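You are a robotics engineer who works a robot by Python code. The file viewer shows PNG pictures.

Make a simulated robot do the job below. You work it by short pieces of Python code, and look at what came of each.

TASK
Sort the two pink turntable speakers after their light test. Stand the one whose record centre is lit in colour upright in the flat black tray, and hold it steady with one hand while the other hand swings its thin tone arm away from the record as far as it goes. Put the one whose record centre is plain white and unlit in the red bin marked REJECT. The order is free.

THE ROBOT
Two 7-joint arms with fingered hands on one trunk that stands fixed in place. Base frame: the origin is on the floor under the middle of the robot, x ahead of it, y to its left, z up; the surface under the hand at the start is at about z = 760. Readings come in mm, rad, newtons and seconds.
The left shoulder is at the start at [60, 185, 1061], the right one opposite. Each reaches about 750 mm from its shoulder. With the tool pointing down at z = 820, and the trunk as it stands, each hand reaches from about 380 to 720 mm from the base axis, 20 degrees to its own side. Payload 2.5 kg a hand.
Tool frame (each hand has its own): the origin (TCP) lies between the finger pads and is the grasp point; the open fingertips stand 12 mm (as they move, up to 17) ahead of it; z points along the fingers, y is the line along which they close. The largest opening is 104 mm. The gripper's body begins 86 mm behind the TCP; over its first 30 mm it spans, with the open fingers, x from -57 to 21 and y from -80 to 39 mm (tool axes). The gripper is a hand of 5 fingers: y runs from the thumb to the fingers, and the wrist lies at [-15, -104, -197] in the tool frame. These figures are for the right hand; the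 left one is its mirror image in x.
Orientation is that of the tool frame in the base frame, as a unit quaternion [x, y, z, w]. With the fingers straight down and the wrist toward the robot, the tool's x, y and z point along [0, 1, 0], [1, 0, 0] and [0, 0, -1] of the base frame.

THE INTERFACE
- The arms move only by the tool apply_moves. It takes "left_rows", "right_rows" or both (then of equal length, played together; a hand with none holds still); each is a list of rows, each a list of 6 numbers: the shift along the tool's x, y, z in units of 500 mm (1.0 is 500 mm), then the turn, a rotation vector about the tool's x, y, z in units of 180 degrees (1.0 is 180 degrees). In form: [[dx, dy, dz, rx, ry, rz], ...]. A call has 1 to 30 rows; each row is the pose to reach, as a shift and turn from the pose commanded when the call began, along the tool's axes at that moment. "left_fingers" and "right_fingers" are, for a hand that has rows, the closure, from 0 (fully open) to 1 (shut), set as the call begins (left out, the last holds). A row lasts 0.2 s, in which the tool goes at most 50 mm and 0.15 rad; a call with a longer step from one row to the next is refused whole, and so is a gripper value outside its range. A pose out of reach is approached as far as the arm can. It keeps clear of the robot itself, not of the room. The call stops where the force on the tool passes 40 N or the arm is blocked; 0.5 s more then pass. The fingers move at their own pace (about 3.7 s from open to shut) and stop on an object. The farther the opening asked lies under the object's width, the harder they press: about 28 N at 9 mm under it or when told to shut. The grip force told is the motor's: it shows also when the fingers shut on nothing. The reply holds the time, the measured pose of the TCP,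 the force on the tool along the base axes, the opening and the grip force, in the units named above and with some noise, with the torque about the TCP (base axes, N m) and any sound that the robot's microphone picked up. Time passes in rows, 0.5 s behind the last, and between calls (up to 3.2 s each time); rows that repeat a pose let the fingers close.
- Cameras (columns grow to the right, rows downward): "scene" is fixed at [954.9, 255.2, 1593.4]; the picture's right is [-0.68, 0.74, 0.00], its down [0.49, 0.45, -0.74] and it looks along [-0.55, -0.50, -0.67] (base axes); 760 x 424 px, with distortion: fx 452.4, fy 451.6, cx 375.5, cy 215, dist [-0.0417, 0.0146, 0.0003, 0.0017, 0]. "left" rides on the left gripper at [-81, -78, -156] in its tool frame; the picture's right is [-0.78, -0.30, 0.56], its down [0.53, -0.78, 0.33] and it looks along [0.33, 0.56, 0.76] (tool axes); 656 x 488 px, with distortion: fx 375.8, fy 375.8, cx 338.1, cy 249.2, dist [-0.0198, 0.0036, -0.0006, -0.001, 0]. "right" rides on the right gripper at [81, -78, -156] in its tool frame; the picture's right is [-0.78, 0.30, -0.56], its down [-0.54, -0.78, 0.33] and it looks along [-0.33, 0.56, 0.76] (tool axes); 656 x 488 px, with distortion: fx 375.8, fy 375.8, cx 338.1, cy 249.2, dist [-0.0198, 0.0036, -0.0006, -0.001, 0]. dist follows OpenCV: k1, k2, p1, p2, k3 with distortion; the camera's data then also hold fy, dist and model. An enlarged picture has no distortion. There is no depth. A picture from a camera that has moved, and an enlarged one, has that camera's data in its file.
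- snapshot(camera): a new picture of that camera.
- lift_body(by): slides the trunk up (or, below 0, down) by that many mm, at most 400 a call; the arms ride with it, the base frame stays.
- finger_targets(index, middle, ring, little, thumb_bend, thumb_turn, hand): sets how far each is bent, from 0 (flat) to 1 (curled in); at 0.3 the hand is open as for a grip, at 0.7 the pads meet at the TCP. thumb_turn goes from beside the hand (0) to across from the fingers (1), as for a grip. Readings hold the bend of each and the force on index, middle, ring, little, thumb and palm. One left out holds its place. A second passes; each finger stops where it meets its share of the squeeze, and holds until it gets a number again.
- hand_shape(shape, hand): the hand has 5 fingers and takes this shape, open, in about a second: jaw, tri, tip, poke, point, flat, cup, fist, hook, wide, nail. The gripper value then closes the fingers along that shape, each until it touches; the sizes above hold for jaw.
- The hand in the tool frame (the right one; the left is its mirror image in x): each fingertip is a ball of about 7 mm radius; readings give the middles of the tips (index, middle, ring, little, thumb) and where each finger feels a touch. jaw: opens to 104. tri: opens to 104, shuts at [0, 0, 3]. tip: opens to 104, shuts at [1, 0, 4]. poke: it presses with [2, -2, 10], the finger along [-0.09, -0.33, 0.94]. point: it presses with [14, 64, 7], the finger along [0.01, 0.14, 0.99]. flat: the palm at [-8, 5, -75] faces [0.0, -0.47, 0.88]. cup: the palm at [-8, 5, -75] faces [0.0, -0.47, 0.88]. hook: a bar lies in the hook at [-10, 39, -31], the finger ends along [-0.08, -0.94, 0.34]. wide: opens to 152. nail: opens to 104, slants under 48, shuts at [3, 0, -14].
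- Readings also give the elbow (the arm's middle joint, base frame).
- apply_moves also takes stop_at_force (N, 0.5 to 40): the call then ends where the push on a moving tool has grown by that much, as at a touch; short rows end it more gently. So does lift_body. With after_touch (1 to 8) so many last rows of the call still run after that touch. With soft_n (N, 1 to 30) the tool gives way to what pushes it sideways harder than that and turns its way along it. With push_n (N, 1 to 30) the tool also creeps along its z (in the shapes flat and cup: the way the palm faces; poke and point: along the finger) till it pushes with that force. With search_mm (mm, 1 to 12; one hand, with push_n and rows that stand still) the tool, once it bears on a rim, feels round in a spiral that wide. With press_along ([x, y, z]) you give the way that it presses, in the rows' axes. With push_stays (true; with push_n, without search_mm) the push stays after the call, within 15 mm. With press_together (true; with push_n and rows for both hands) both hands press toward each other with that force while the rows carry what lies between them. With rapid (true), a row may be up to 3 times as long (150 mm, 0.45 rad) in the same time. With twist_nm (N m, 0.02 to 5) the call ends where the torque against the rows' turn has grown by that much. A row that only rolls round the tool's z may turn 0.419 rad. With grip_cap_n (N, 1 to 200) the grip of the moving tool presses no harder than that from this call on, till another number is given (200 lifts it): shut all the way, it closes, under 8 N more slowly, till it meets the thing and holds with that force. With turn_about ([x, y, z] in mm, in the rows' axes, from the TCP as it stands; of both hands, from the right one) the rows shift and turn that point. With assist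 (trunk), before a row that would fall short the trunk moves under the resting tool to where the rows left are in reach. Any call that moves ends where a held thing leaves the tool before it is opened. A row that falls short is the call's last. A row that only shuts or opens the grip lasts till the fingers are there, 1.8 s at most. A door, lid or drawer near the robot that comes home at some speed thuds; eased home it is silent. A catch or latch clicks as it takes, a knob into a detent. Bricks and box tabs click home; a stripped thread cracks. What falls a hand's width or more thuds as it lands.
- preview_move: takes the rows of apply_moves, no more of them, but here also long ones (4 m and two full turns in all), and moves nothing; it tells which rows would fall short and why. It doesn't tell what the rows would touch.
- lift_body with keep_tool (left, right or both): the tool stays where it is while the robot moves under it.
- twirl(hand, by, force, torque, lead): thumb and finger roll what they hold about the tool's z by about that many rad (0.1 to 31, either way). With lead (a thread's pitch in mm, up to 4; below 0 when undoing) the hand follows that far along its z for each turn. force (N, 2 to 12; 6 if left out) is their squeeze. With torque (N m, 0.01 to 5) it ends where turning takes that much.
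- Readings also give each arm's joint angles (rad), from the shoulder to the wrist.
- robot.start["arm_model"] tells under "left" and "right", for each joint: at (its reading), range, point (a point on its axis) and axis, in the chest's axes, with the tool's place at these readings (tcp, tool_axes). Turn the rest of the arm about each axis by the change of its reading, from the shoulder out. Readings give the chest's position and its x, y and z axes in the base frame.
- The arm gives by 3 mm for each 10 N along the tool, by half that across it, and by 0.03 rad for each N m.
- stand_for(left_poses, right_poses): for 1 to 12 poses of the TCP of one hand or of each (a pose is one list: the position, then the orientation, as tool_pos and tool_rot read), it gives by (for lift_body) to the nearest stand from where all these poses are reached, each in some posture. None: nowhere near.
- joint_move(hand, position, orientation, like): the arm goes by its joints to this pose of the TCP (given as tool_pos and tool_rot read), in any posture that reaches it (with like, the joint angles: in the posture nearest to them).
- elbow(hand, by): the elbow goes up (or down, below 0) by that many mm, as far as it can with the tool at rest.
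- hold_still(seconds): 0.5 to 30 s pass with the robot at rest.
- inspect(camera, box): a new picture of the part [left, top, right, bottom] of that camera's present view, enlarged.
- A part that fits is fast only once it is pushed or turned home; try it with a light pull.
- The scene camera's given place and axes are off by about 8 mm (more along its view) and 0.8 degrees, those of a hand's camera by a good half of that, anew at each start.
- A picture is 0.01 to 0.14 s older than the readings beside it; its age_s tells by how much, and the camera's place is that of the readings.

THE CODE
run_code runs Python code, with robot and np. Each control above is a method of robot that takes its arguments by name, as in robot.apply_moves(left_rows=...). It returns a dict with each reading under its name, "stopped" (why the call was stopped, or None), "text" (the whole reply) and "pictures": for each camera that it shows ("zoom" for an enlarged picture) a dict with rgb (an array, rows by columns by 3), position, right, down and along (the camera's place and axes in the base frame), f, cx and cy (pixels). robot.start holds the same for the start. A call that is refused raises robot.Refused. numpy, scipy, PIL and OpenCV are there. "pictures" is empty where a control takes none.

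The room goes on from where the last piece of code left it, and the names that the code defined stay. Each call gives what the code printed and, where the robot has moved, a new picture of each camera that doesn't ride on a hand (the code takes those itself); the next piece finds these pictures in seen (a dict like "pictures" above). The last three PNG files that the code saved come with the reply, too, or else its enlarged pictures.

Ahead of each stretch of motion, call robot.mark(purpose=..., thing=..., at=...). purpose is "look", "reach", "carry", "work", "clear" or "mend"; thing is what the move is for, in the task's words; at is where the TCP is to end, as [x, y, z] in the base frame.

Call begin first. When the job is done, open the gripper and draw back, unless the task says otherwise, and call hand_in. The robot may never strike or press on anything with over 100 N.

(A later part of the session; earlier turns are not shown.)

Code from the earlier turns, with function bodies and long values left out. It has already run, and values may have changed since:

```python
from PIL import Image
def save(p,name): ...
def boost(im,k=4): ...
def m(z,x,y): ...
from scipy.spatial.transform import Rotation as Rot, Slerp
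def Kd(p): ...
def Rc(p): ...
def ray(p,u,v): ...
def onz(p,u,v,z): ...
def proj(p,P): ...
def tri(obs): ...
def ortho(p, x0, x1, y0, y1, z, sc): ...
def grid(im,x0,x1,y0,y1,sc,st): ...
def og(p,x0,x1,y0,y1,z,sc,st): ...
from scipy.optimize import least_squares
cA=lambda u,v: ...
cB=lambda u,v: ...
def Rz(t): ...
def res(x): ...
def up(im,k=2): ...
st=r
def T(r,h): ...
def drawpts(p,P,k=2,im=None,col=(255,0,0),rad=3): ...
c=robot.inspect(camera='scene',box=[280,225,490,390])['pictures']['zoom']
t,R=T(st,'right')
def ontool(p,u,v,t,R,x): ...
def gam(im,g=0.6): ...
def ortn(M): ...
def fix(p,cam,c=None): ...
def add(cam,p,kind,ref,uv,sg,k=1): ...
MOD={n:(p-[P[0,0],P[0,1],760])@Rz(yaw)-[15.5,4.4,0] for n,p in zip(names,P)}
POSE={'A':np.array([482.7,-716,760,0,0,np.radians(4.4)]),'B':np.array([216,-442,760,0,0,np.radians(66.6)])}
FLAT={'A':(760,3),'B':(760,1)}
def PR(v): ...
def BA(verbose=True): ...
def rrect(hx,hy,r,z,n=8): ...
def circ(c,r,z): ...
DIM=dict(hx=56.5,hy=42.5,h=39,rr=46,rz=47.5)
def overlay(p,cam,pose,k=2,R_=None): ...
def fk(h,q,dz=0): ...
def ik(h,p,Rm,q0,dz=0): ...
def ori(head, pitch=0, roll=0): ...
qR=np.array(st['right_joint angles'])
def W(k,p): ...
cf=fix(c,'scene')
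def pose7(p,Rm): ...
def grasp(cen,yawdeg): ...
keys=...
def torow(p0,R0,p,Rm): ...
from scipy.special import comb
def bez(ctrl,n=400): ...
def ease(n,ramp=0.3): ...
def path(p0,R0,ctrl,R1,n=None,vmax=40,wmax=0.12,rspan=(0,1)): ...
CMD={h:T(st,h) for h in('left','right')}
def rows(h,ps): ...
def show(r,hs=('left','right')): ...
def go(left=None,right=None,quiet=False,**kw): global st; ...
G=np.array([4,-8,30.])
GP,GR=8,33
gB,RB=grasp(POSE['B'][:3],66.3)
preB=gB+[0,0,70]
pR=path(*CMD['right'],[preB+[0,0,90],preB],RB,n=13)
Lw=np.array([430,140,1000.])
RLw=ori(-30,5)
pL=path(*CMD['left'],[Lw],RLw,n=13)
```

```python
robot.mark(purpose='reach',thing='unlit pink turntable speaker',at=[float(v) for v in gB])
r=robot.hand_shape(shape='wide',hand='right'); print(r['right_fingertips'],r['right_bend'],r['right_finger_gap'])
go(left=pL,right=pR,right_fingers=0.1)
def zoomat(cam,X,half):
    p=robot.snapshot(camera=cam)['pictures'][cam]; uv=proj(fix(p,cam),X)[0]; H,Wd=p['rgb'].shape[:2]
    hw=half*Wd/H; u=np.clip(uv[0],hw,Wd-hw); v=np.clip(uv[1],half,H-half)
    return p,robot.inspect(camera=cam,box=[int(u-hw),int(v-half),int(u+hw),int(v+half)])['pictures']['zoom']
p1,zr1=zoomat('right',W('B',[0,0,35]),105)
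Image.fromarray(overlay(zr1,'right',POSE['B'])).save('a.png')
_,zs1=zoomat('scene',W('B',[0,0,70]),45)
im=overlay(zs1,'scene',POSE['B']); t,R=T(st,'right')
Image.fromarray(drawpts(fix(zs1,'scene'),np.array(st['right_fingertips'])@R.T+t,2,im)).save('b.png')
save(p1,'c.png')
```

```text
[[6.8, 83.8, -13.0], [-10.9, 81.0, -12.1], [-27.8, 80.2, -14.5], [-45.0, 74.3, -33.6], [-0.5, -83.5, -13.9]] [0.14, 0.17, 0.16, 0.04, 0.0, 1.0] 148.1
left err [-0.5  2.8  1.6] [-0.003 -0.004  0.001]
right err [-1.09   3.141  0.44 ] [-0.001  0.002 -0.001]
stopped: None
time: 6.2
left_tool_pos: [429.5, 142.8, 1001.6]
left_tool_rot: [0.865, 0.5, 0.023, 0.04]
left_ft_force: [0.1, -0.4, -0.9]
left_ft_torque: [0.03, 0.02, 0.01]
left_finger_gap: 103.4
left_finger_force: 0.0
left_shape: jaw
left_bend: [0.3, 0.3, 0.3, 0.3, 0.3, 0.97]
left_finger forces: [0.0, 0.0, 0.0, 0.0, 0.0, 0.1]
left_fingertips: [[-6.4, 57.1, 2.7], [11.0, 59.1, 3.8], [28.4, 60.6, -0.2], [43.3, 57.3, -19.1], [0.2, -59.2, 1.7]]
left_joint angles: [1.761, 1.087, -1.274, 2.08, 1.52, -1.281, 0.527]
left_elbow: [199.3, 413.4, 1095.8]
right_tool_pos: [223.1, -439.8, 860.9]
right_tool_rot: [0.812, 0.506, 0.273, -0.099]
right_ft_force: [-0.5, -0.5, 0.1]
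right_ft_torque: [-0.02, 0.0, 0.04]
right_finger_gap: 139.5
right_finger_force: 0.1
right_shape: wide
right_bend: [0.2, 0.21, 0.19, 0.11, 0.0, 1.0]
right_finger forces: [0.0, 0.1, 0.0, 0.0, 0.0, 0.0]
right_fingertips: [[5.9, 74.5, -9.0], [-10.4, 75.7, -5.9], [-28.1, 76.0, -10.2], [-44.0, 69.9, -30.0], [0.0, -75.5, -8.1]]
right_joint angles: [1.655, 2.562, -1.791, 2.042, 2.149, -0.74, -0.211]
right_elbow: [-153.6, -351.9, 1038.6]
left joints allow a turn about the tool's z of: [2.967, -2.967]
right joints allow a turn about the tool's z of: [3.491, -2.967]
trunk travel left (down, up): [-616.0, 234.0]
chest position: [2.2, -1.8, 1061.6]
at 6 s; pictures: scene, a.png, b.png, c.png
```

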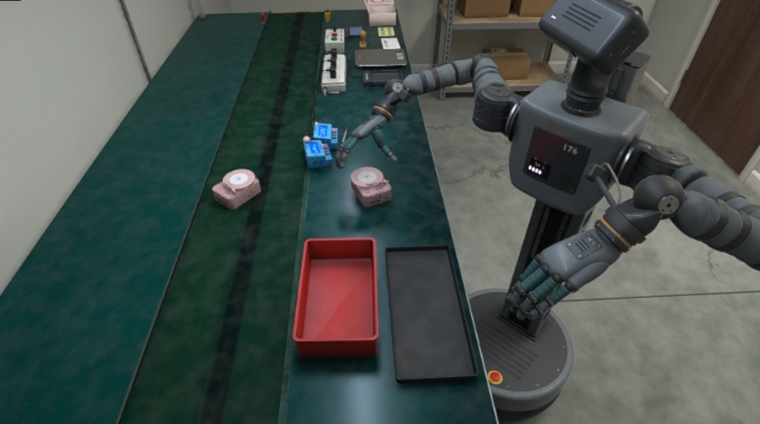

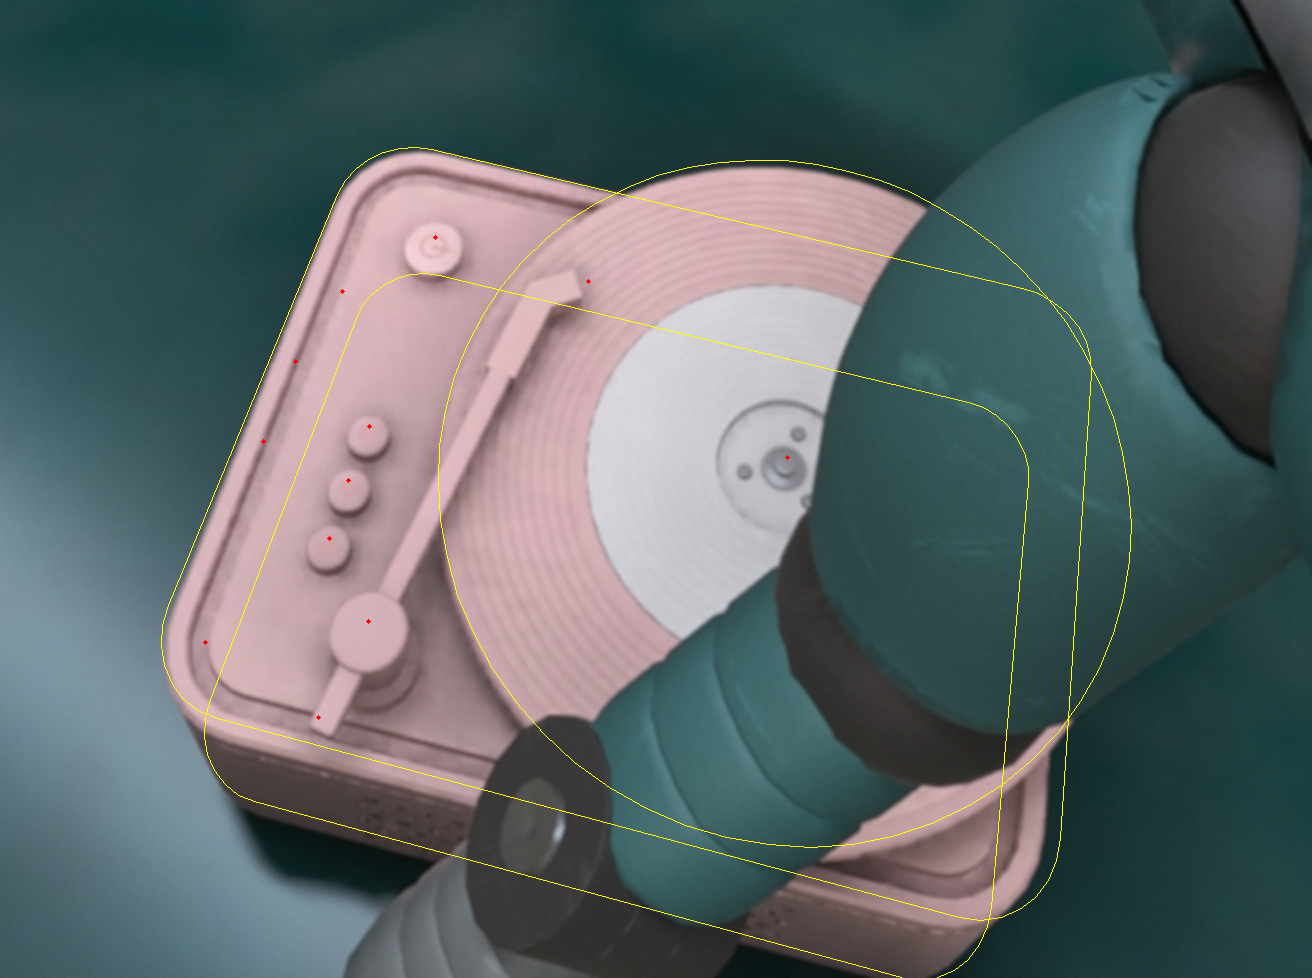

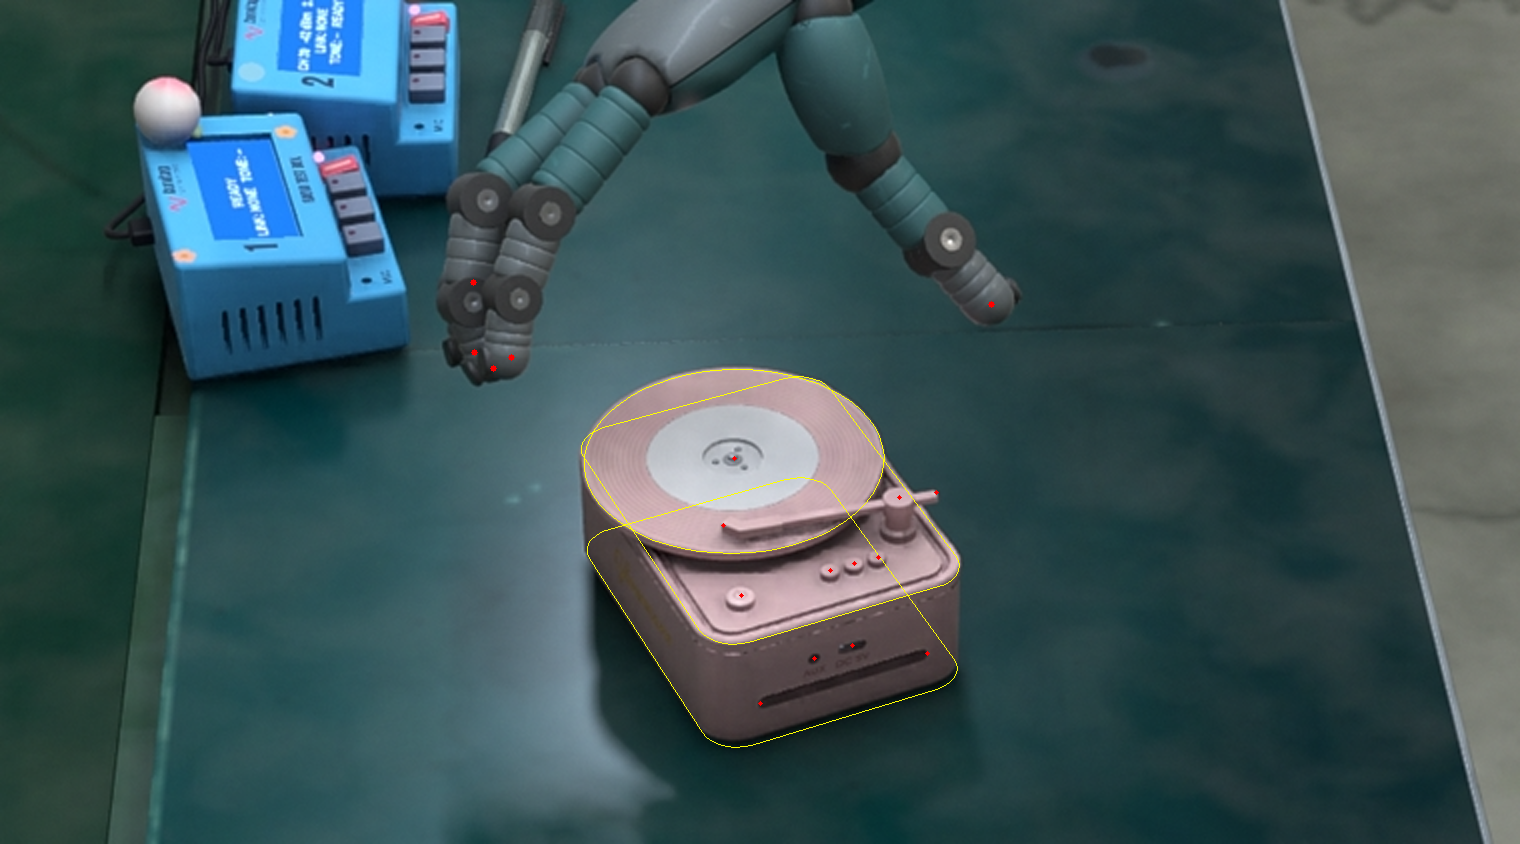

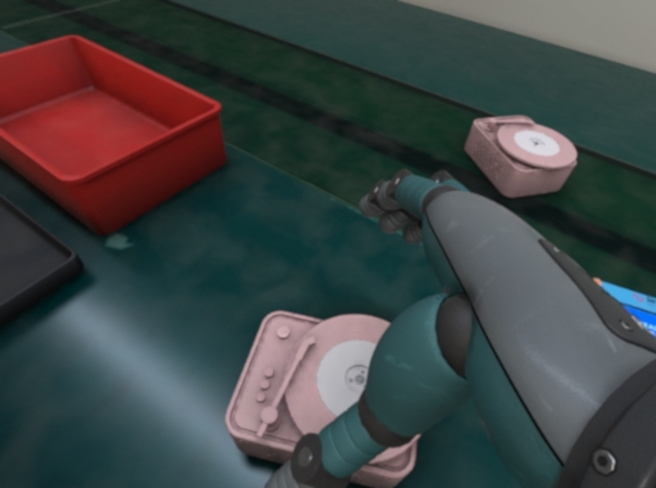

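```python
_,zr2=zoomat('right',W('A',[0,0,30]),48)
Image.fromarray(overlay(zr2,'right',POSE['A'])).save('a.png')
zz=robot.inspect(camera='right',box=[200,100,620,430])['pictures']['zoom']
Image.fromarray(np.hstack([zz['rgb'],boost(zz['rgb'],5)])).save('b.png')
r=robot.snapshot(camera='right'); print(r['text'][:600])
```

```text
taken
at 6 s; pictures: a.png, b.png
```

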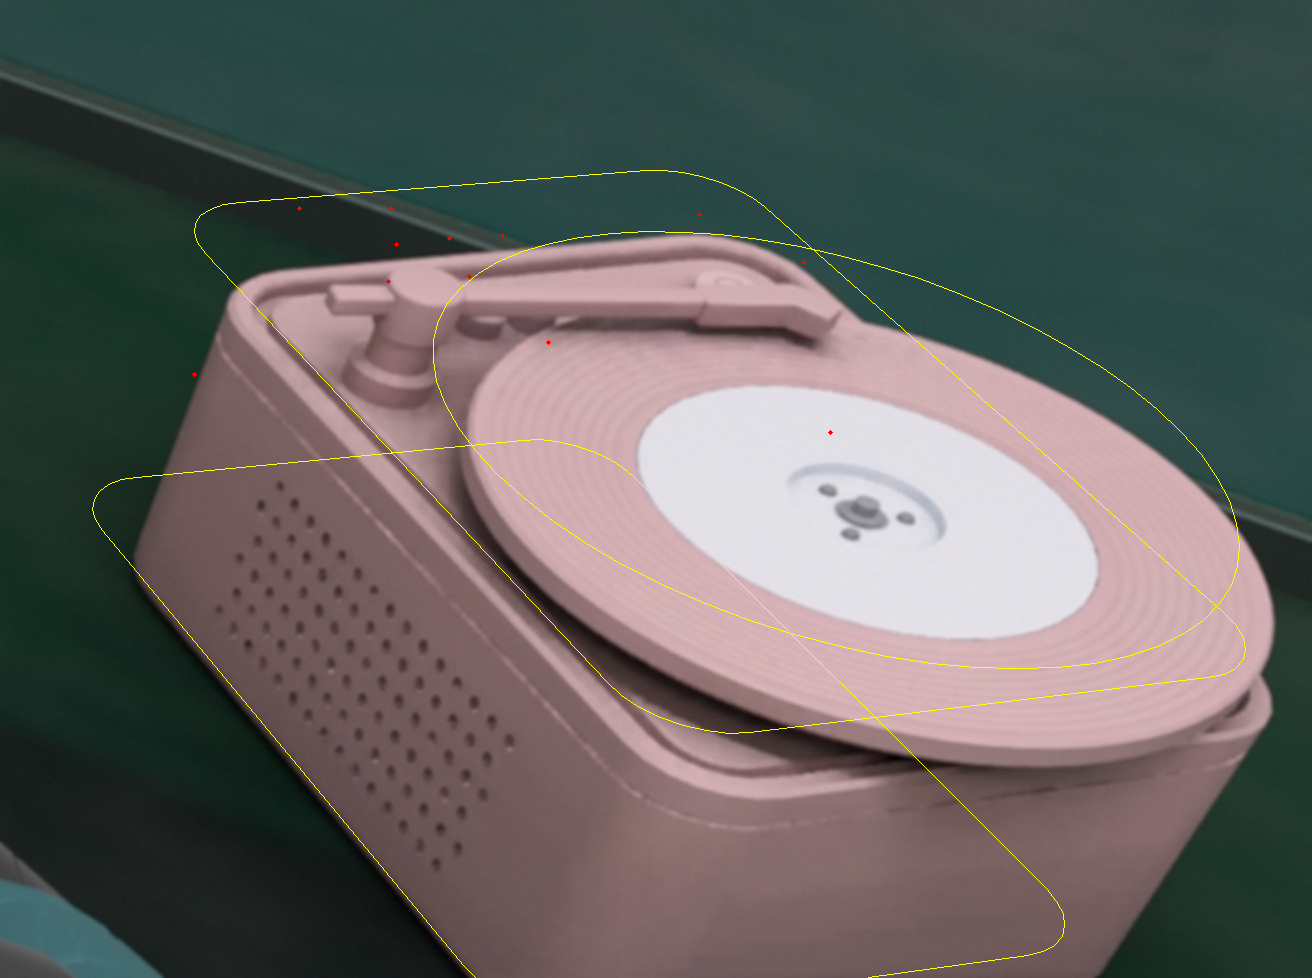

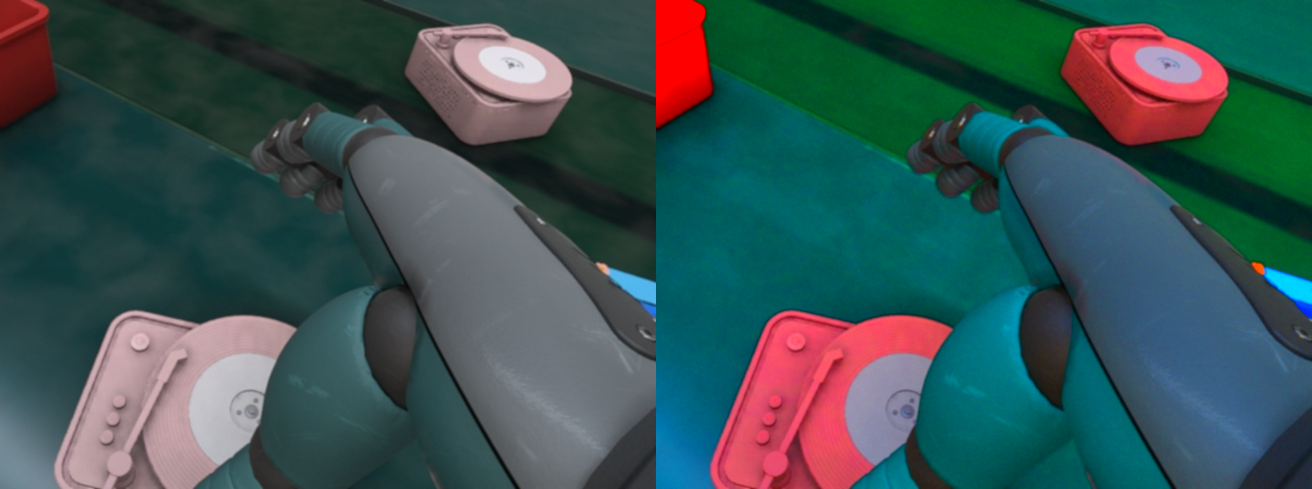

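```python
for n,uv in dict(hub=(784,465),pow=(433,247),b1=(369,437),b2=(349,491),b3=(329,548),piv=(368,631),tail=(322,730),tip=(579,283)).items(): add('right',zr1,'m',('B',n),uv,1.2,2)
for n,uv in dict(hub=(867,502),pow=(727,283),piv=(424,287),tail=(334,292),tip=(838,313)).items(): add('right',zr2,'m',('A',n),uv,2,2)
tp=np.array(st['right_fingertips'])@R.T+t
add('scene',zs1,'k',tp[0],(507,358),1.0,2); add('scene',zs1,'k',tp[4],(990,301),1.0,2)
FLAT['A']=(760,15); FLAT['B']=(760,2)
BA()
Image.fromarray(overlay(zr2,'right',POSE['A'])).save('a.png')
Image.fromarray(overlay(zr1,'right',POSE['B'])).save('b.png')
q=fix(zs1,'scene')
for n,(u,v),x in [('PIP',(551,212),17),('DIP',(520,299),15),('tip',(507,358),6),('MCP',(637,87),11),('tIP',(952,239),10.4),('tMCP',(862,157),3),('ttip',(990,301),0),('tCMC',(822,15),5)]: print(n,ontool(q,u/2-.25,v/2-.25,t,R,x))
```

```text
res left k [ 509.454  -41.754 1070.56 ] [ -2.377 -13.208]
res scene m ('A', 'tail') [0.208 2.243]
res scene m ('A', 'tip') [-3.541  0.038]
res scene m ('B', 'tip') [ 0.985 -2.025]
cost 35.03272326425201
scene [-1.15  -8.335 12.965 -0.005  0.001  0.008]
left [ 2.345 -1.084 -1.999 -0.001  0.003  0.008]
right [ 3.911 -2.469 -3.036 -0.002 -0.004  0.003]
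hub [-15.87   -3.984  48.021]
pow [ 39.7   -25.768  42.7  ]
b1 [39.458  3.225 42.077]
b2 [39.547 10.925 42.21 ]
b3 [39.484 18.629 42.118]
piv [29.224 30.377 53.29 ]
tail [31.092 41.681 52.465]
aux [56.567 -9.835 25.907]
usb [56.438  2.769 26.237]
s1 [ 56.5   -27.395  14.713]
s2 [56.5   27.395 14.697]
tip [ 16.418 -20.737  51.58 ]
A [ 471.151 -728.401  751.809   -0.       0.       0.076]
B [ 214.255 -442.73   760.222    0.      -0.       1.157]
bin1 [ 390.851 -257.724  829.957]
bin2 [ 505.591 -380.037  829.913]
bin3 [592.538 -79.026 829.905]
bin4 [ 703.613 -194.676  830.103]
tr1 [ 362.208 -254.164  776.143]
tr2 [609.727 -13.169 776.153]
PIP [ 17.     60.528 -47.693]
DIP [ 15.     71.66  -24.474]
tip [ 6.    74.788 -8.087]
MCP [ 11.     29.671 -80.011]
tIP [ 10.4  -61.82 -28.03]
tMCP [  3.    -39.046 -54.165]
ttip [  0.    -76.192  -8.419]
tCMC [  5.    -30.155 -95.611]
at 6 s; pictures: a.png, b.png
```

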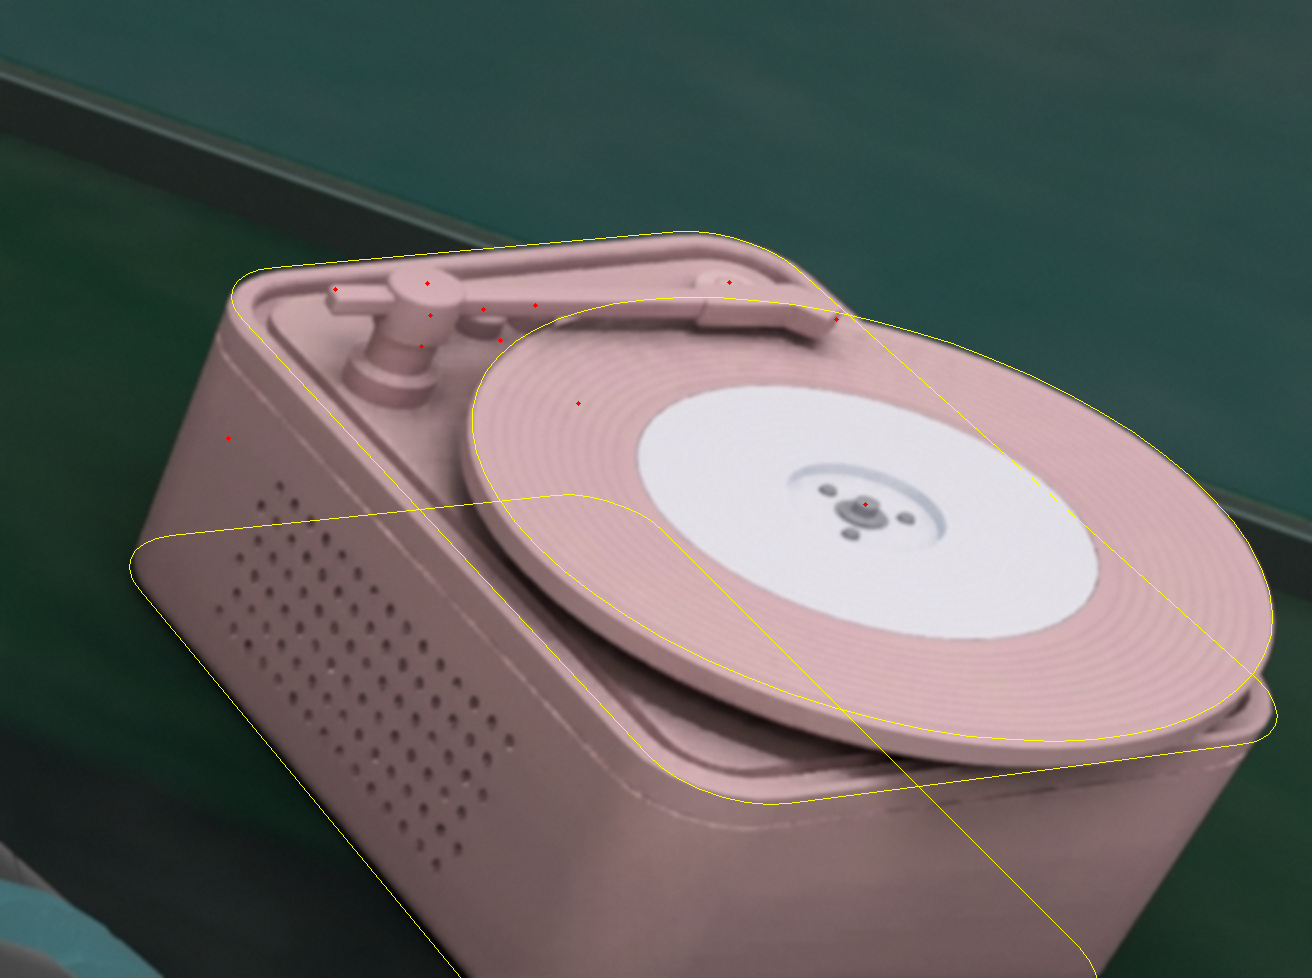

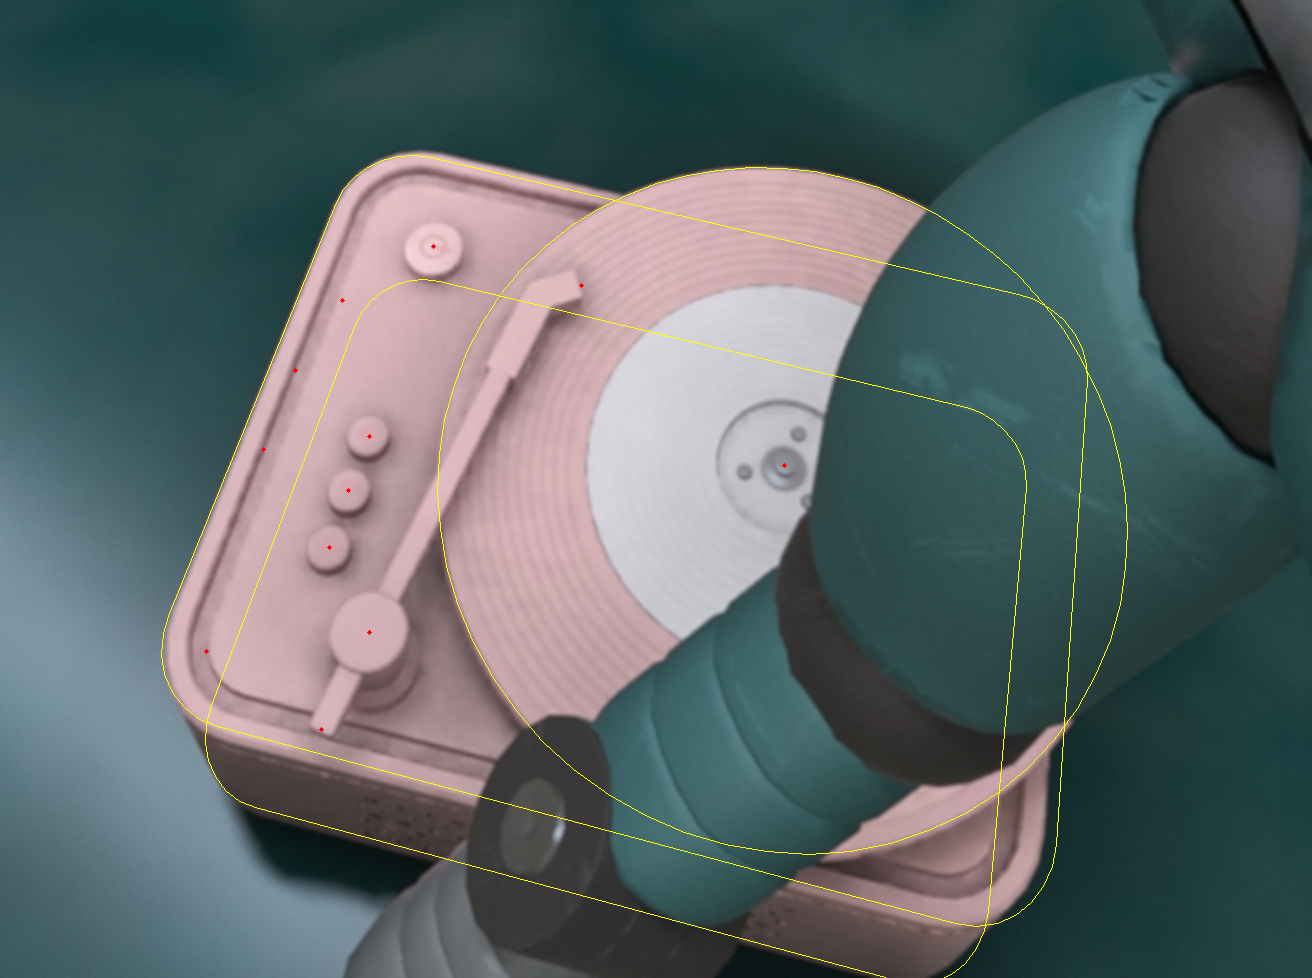

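```python
DIM.update(h=39.5,rz=47.5)
G=np.array([4,9,30.]);GP,GR=3,33
gB,RB=grasp(POSE['B'][:3],66.3)
robot.mark(purpose='reach',thing='unlit pink turntable speaker',at=[float(v) for v in gB])
pR=path(*CMD['right'],[gB],RB,vmax=16)
print(len(pR),robot.preview_move(right_rows=rows('right',pR))['text'])
go(right=pR)
def views(k,pose=None,hr=150,hs=42):
    pose=POSE[k] if pose is None else pose
    p,zr=zoomat('right',pose[:3]+[0,0,35],hr); t,R=T(st,'right')
    Image.fromarray(overlay(zr,'right',pose)).save('a.png')
    _,zs=zoomat('scene',pose[:3]+[0,0,45],hs)
    Image.fromarray(drawpts(fix(zs,'scene'),np.array(st['right_fingertips'])@R.T+t,2,overlay(zs,'scene',pose),col=(0,255,0))).save('b.png')
    return p,zr,zs
p2,zr3,zs3=views('B')
```

```text
6 every row is in reach
right fingertips at the last pose, as now bent (base frame): [[276.0, -468.0, 804.0], [270.0, -481.0, 794.0], [265.0, -496.0, 787.0], [249.0, -515.0, 795.0], [137.0, -409.0, 794.0]]
right err [-0.421 -1.55  -0.622] [ 0.003 -0.002  0.001]
stopped: None
time: 7.8
right_tool_pos: [207.2, -437.0, 789.6]
right_tool_rot: [0.806, 0.518, 0.253, -0.135]
right_ft_force: [0.5, 0.1, 0.6]
right_ft_torque: [0.01, 0.02, 0.01]
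right_finger_gap: 139.5
right_finger_force: 0.0
right_shape: wide
right_bend: [0.2, 0.21, 0.19, 0.1, 0.0, 1.0]
right_finger forces: [0.0, 0.0, 0.1, 0.0, 0.1, 0.1]
right_fingertips: [[5.9, 74.5, -9.0], [-10.4, 75.7, -5.9], [-28.1, 76.0, -10.2], [-43.8, 70.9, -30.2], [0.0, -75.5, -8.1]]
right_joint angles: [1.656, 2.491, -2.026, 1.916, 2.248, -0.677, -0.454]
right_elbow: [-142.0, -362.0, 1034.8]
right joints allow a turn about the tool's z of: [3.665, -2.094]
trunk travel left (down, up): [-616.0, 234.0]
chest position: [2.2, -1.9, 1061.2]
at 8 s; pictures: scene, a.png, b.png
```

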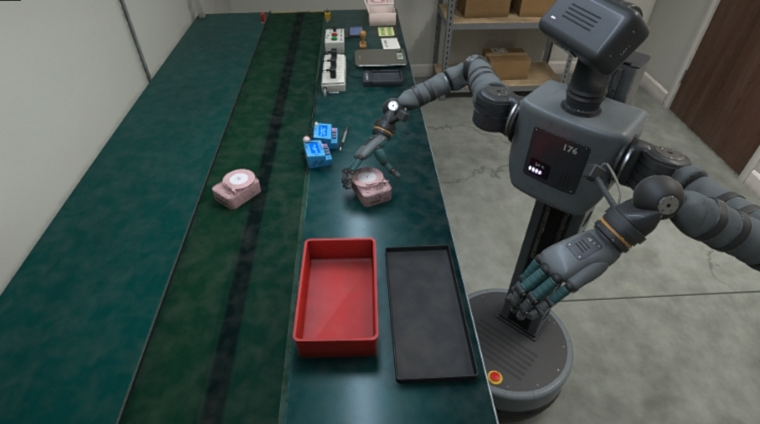

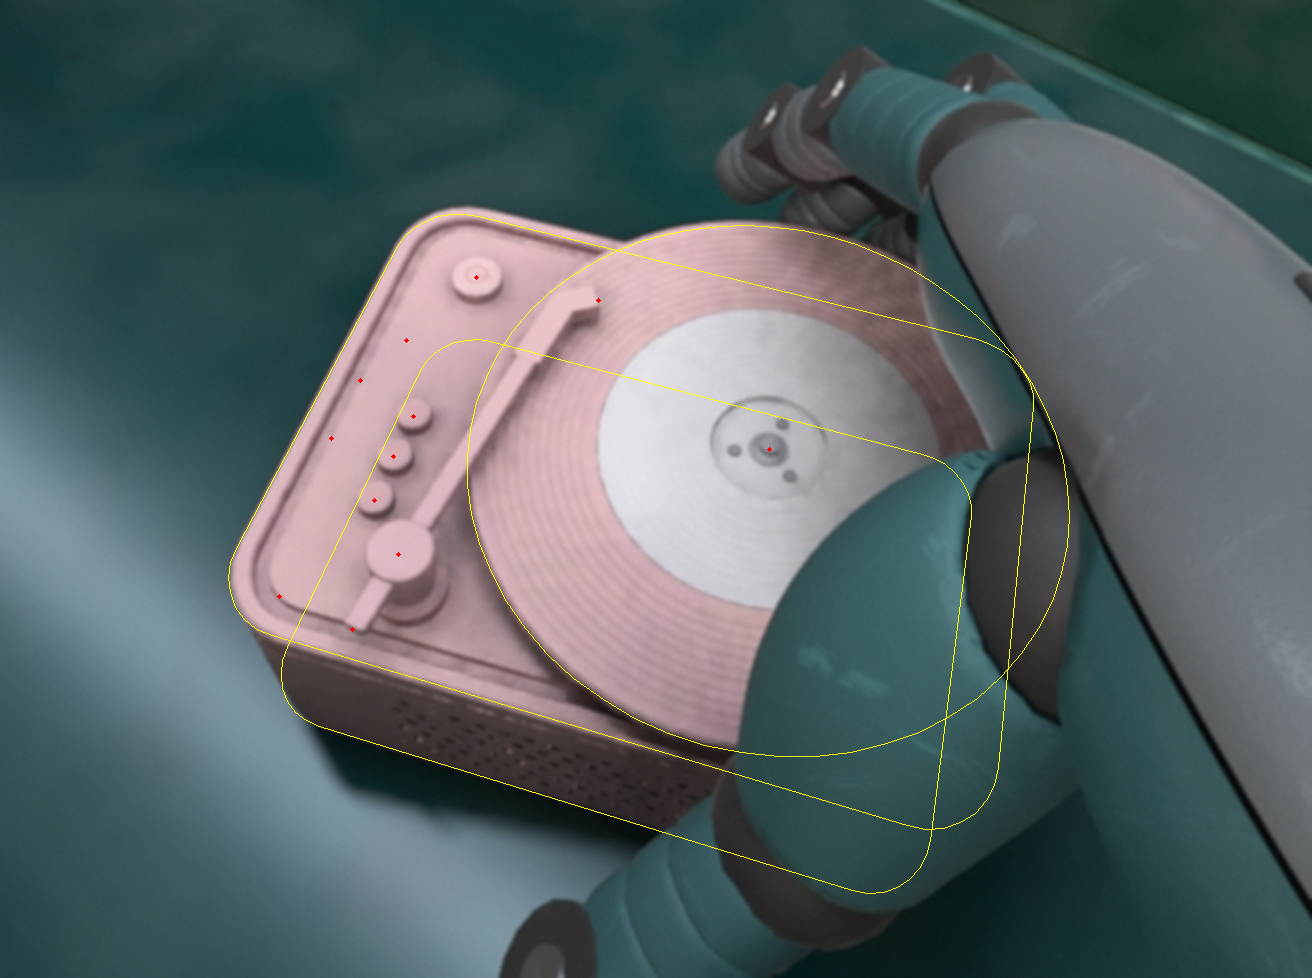

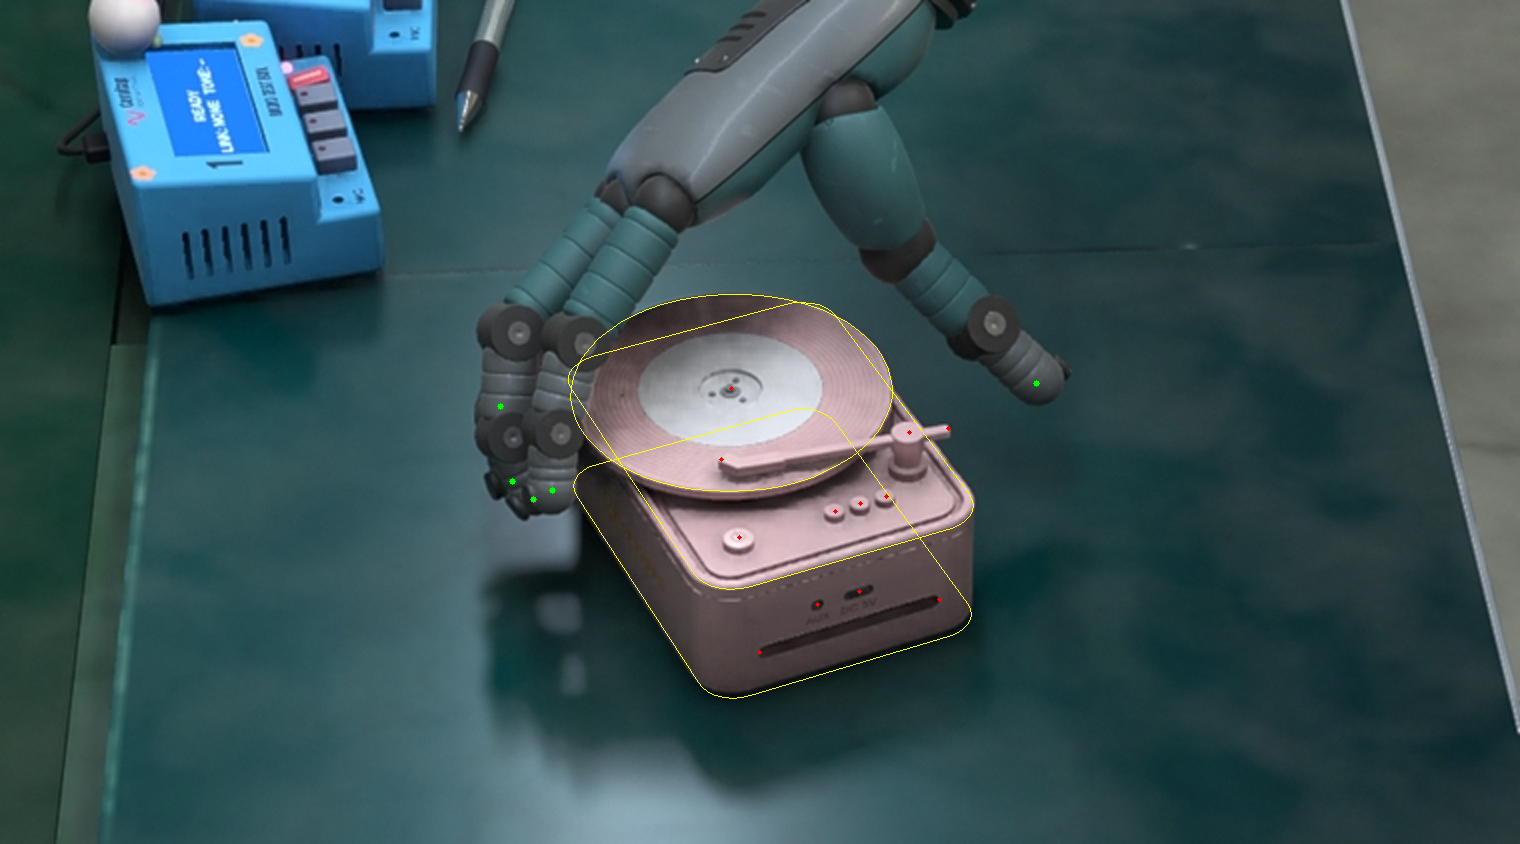

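```python
go(right=[CMD['right']],right_fingers=0.66,grip_cap_n=18)
p2,zr4,zs4=views('B')
```

```text
right err [ 0.379 -1.95   0.378] [ 0.002 -0.002  0.002]
stopped: None
time: 9.9
right_tool_pos: [208.0, -437.4, 790.6]
right_tool_rot: [0.806, 0.519, 0.253, -0.135]
right_ft_force: [0.0, 0.6, -0.4]
right_mean force: [-0.05, -0.08, 0.57]
right_ft_torque: [-0.04, -0.04, 0.03]
right_finger_gap: 94.7
right_finger_force: 17.9
right_shape: wide
right_bend: [0.33, 0.36, 0.37, 0.31, 0.36, 0.98]
right_finger forces: [5.3, 7.4, 1.8, 0.5, 15.2, 0.0]
right_fingertips: [[6.4, 58.1, 1.6], [-11.9, 51.2, 4.0], [-27.8, 50.6, 0.2], [-43.6, 57.3, -19.1], [1.2, -44.4, 4.4]]
right_touch: [[5.5, 51.8, -14.6], [-10.2, 46.4, 3.9], [-27.6, 46.0, -0.3], [-39.9, 43.0, -33.5], [1.1, -38.7, 2.6]]
right_joint angles: [1.656, 2.492, -2.026, 1.92, 2.246, -0.675, -0.454]
right_elbow: [-142.5, -360.8, 1032.4]
right joints allow a turn about the tool's z of: [3.665, -2.094]
trunk travel left (down, up): [-616.0, 234.0]
chest position: [2.1, -1.8, 1061.2]
at 10 s; pictures: scene, a.png, b.png
```

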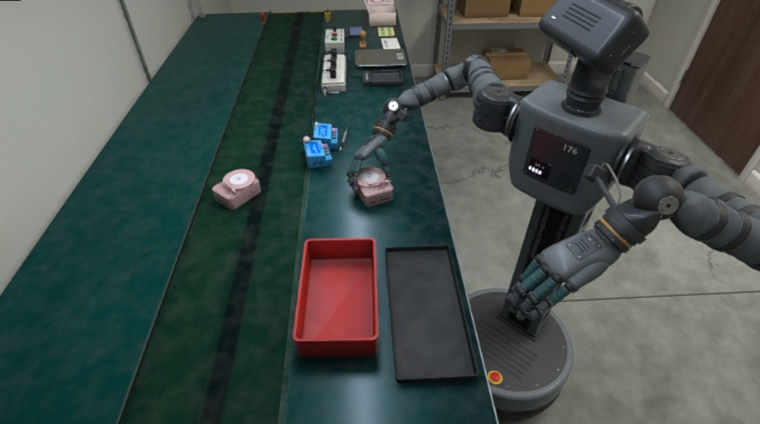

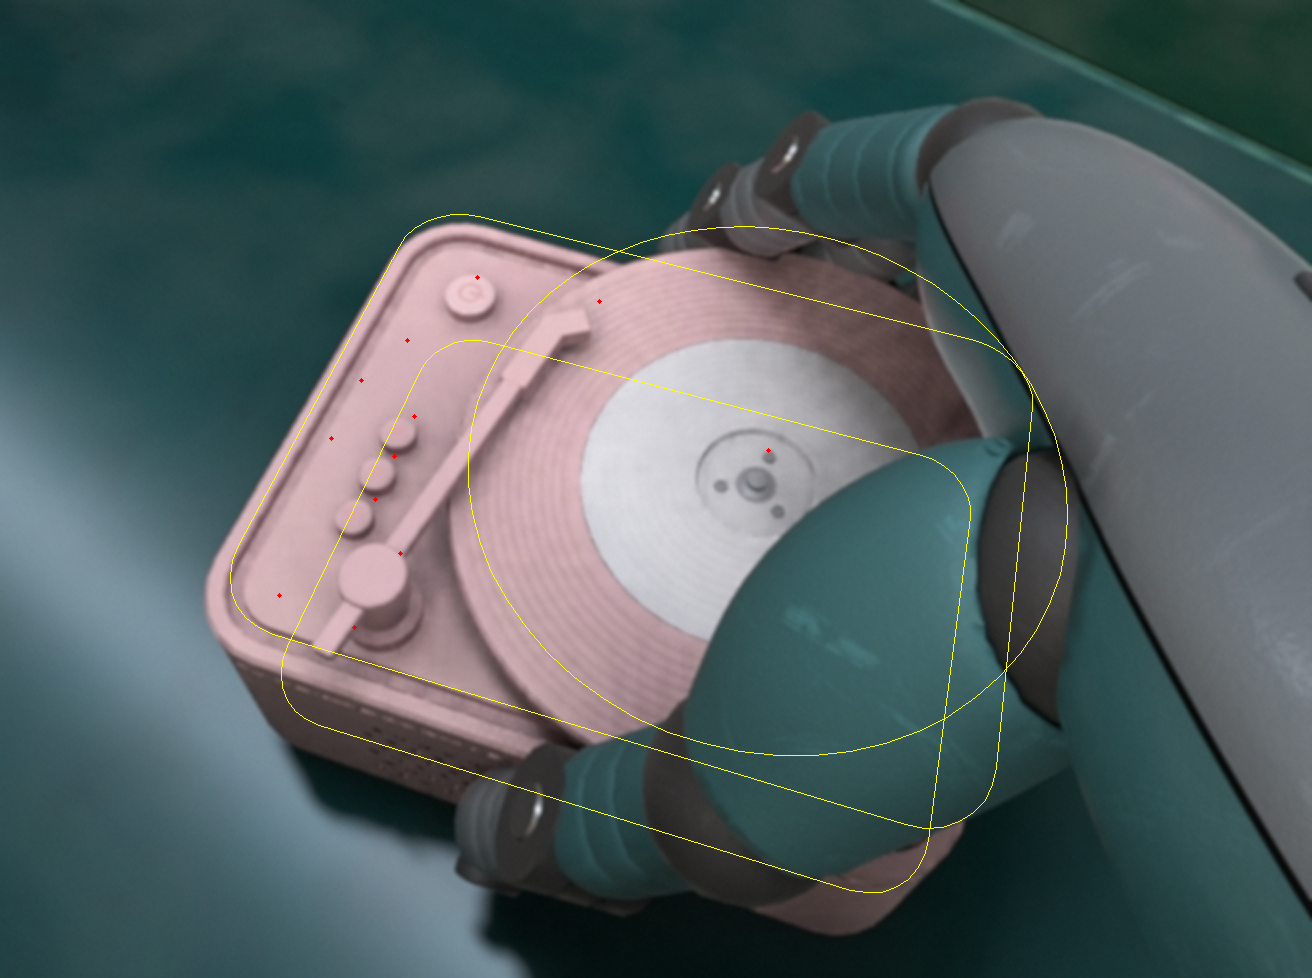

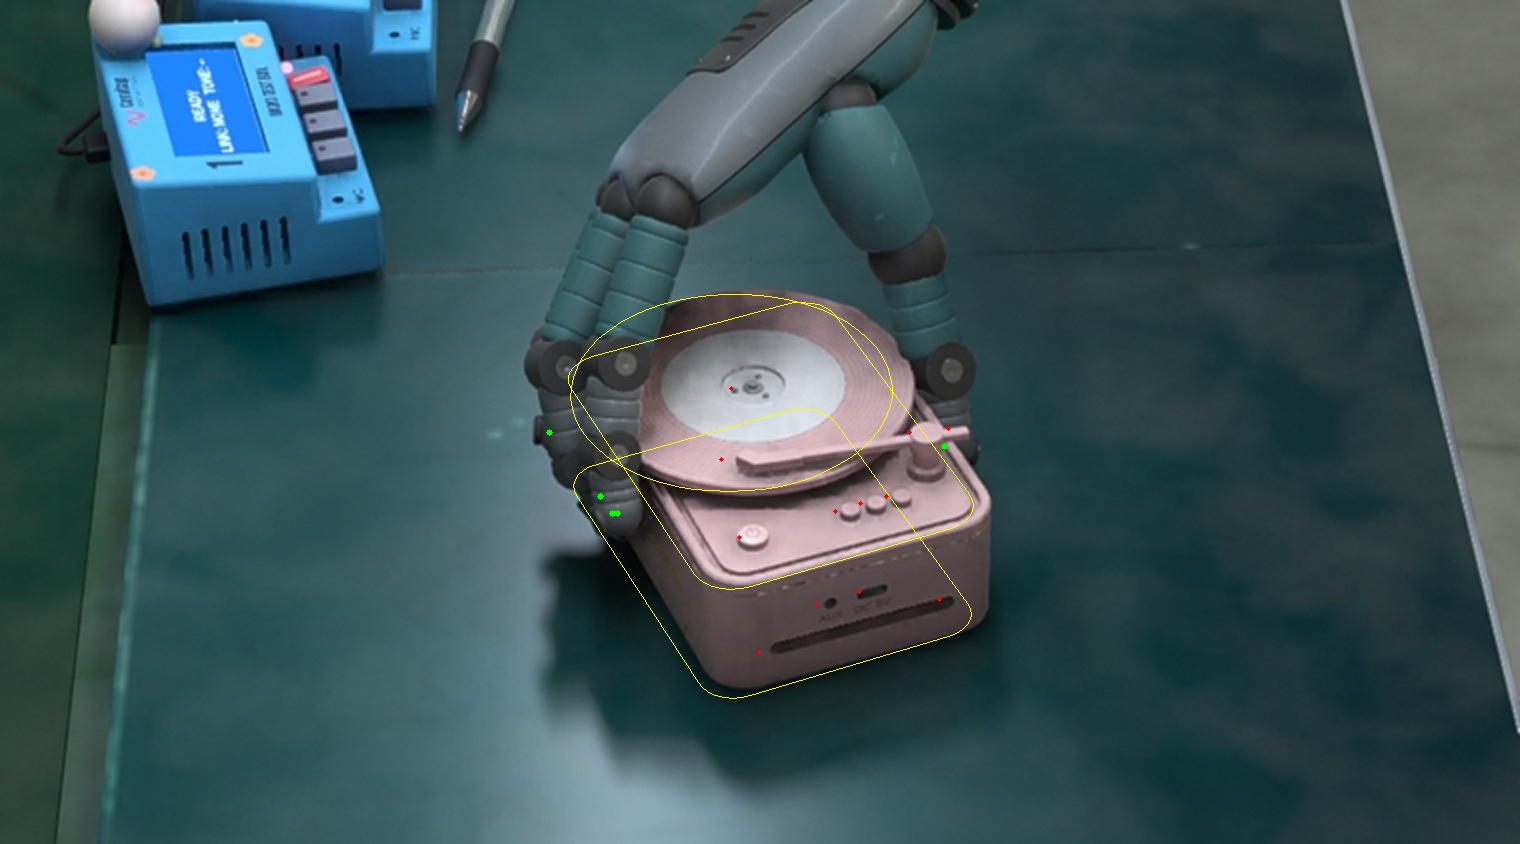

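```python
def pnp(obs,x0):
    qs=[(fix(p,cam),d,k) for cam,p,d,k in obs]
    def f(x): return np.concatenate([(proj(q,np.array([MOD[n] for n in d])@PR(x).T+x[:3])-((np.array(list(d.values()))+.5)/k-.5)).ravel() for q,d,k in qs])
    s_=least_squares(f,x0); return s_.x,np.sqrt((s_.fun**2).mean())
pB,e=pnp([('right',zr4,dict(hub=(757,481),pow=(470,293),b1=(399,433),b2=(377,473),b3=(354,517),piv=(372,575),tail=(321,652),tip=(589,320)),2),('scene',zs4,dict(hub=(753,385),pow=(753,533),piv=(927,433),aux=(830,603)),2)],POSE['B'])
t,R=T(st,'right'); print(pB,np.degrees(pB[3:]),e); Gm=PR(pB).T@(t-pB[:3]); print('TCP local',Gm)
inh=(R.T@(pB[:3]-t),R.T@PR(pB))
BINC=np.array([548.5,-230.5,0]);BINY=np.radians(43.6)
Rbin=Rz(BINY-pB[5])@R
tbin=BINC+Rz(BINY)@np.array([5,1.5,0])+[0,0,t[2]+2.5]
body=np.vstack([rrect(56.5,41.5,11,z,4) for z in(0,20,40)]+[circ(MOD['hub'],46,45)[::3]]+[[[x,y,0] for x in range(-45,46,10) for y in(-41.5,41.5)]+[[x,y,0] for x in(-56,56) for y in range(-30,31,10)]])
handpts=np.array([[x,y,z] for x in(-52,-30,-10,14) for y,z in((66,0),(62,-20),(55,-38),(40,-75))if not(x<-45 and z>-15)]+[[0,-54,5],[0,-54,-20],[0,-50,-50],[-58,20,-80],[-58,-30,-110]])
def binclear(ps,pts):
    rim=[]; 
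    for z in (830,810,790,770):
        q=rrect(136,79,8,z); q=np.vstack([q,q[:1]])
        for i in range(len(q)-1): rim+=list(np.linspace(q[i],q[i+1],max(2,int(np.linalg.norm(q[i+1]-q[i])/4))))
    rim=np.array(rim)@Rz(BINY).T+BINC
    return [round(float(np.linalg.norm((pts@Rm.T+p)[:,None]-rim[None],axis=2).min())) for p,Rm in ps]
p0=CMD['right'][0]; pe=tbin+[0,0,12]
pR=path(*CMD['right'],[p0+[0,0,130],p0+[20,10,150],pe+[-20,-20,150],pe+[0,0,130],pe],Rbin,vmax=36,rspan=(0.08,0.7))
print(len(pR),np.array([p for p,_ in pR]).round())
print(binclear(pR,np.vstack([body@inh[1].T+inh[0],handpts])))
print(robot.preview_move(right_rows=rows('right',pR))['text'])
```

```text
[ 209.834 -439.859  760.539   -0.004    0.003    1.118] [-0.231  0.149 64.035] 0.5401409578554456
TCP local [ 1.329  2.604 30.075]
21 [[ 208. -435.  794.]
 [ 208. -435.  807.]
 [ 209. -435.  827.]
 [ 214. -432.  853.]
 [ 227. -424.  879.]
 [ 250. -411.  900.]
 [ 277. -395.  913.]
 [ 306. -378.  922.]
 [ 335. -361.  928.]
 [ 364. -343.  931.]
 [ 393. -325.  932.]
 [ 422. -308.  932.]
 [ 452. -290.  929.]
 [ 480. -272.  923.]
 [ 508. -255.  912.]
 [ 531. -240.  893.]
 [ 545. -231.  867.]
 [ 550. -227.  842.]
 [ 551. -226.  822.]
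 [ 551. -226.  809.]
 [ 551. -226.  805.]]
[188, 188, 187, 182, 169, 148, 125, 102, 83, 73, 72, 72, 69, 63, 60, 48, 28, 14, 14, 15, 14]
every row is in reach
right fingertips at the last pose, as now bent (base frame): [[596.0, -265.0, 811.0], [582.0, -269.0, 798.0], [571.0, -280.0, 793.0], [558.0, -301.0, 801.0], [523.0, -194.0, 801.0]]
at 10 s; pictures: scene
```

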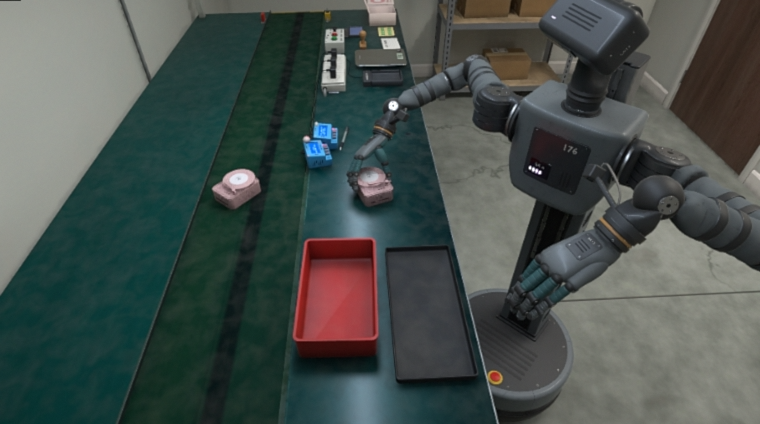

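```python
pl2=robot.snapshot(camera='left')['pictures']['left']; pr2=robot.snapshot(camera='right')['pictures']['right']
Image.fromarray(np.hstack([pl2['rgb'],pr2['rgb']])).save('a.png')
_,zz=zoomat('left',[510,-170,800],130); Image.fromarray(up(zz['rgb'])).save('b.png')
```

```text
at 10 s; pictures: a.png, b.png
```

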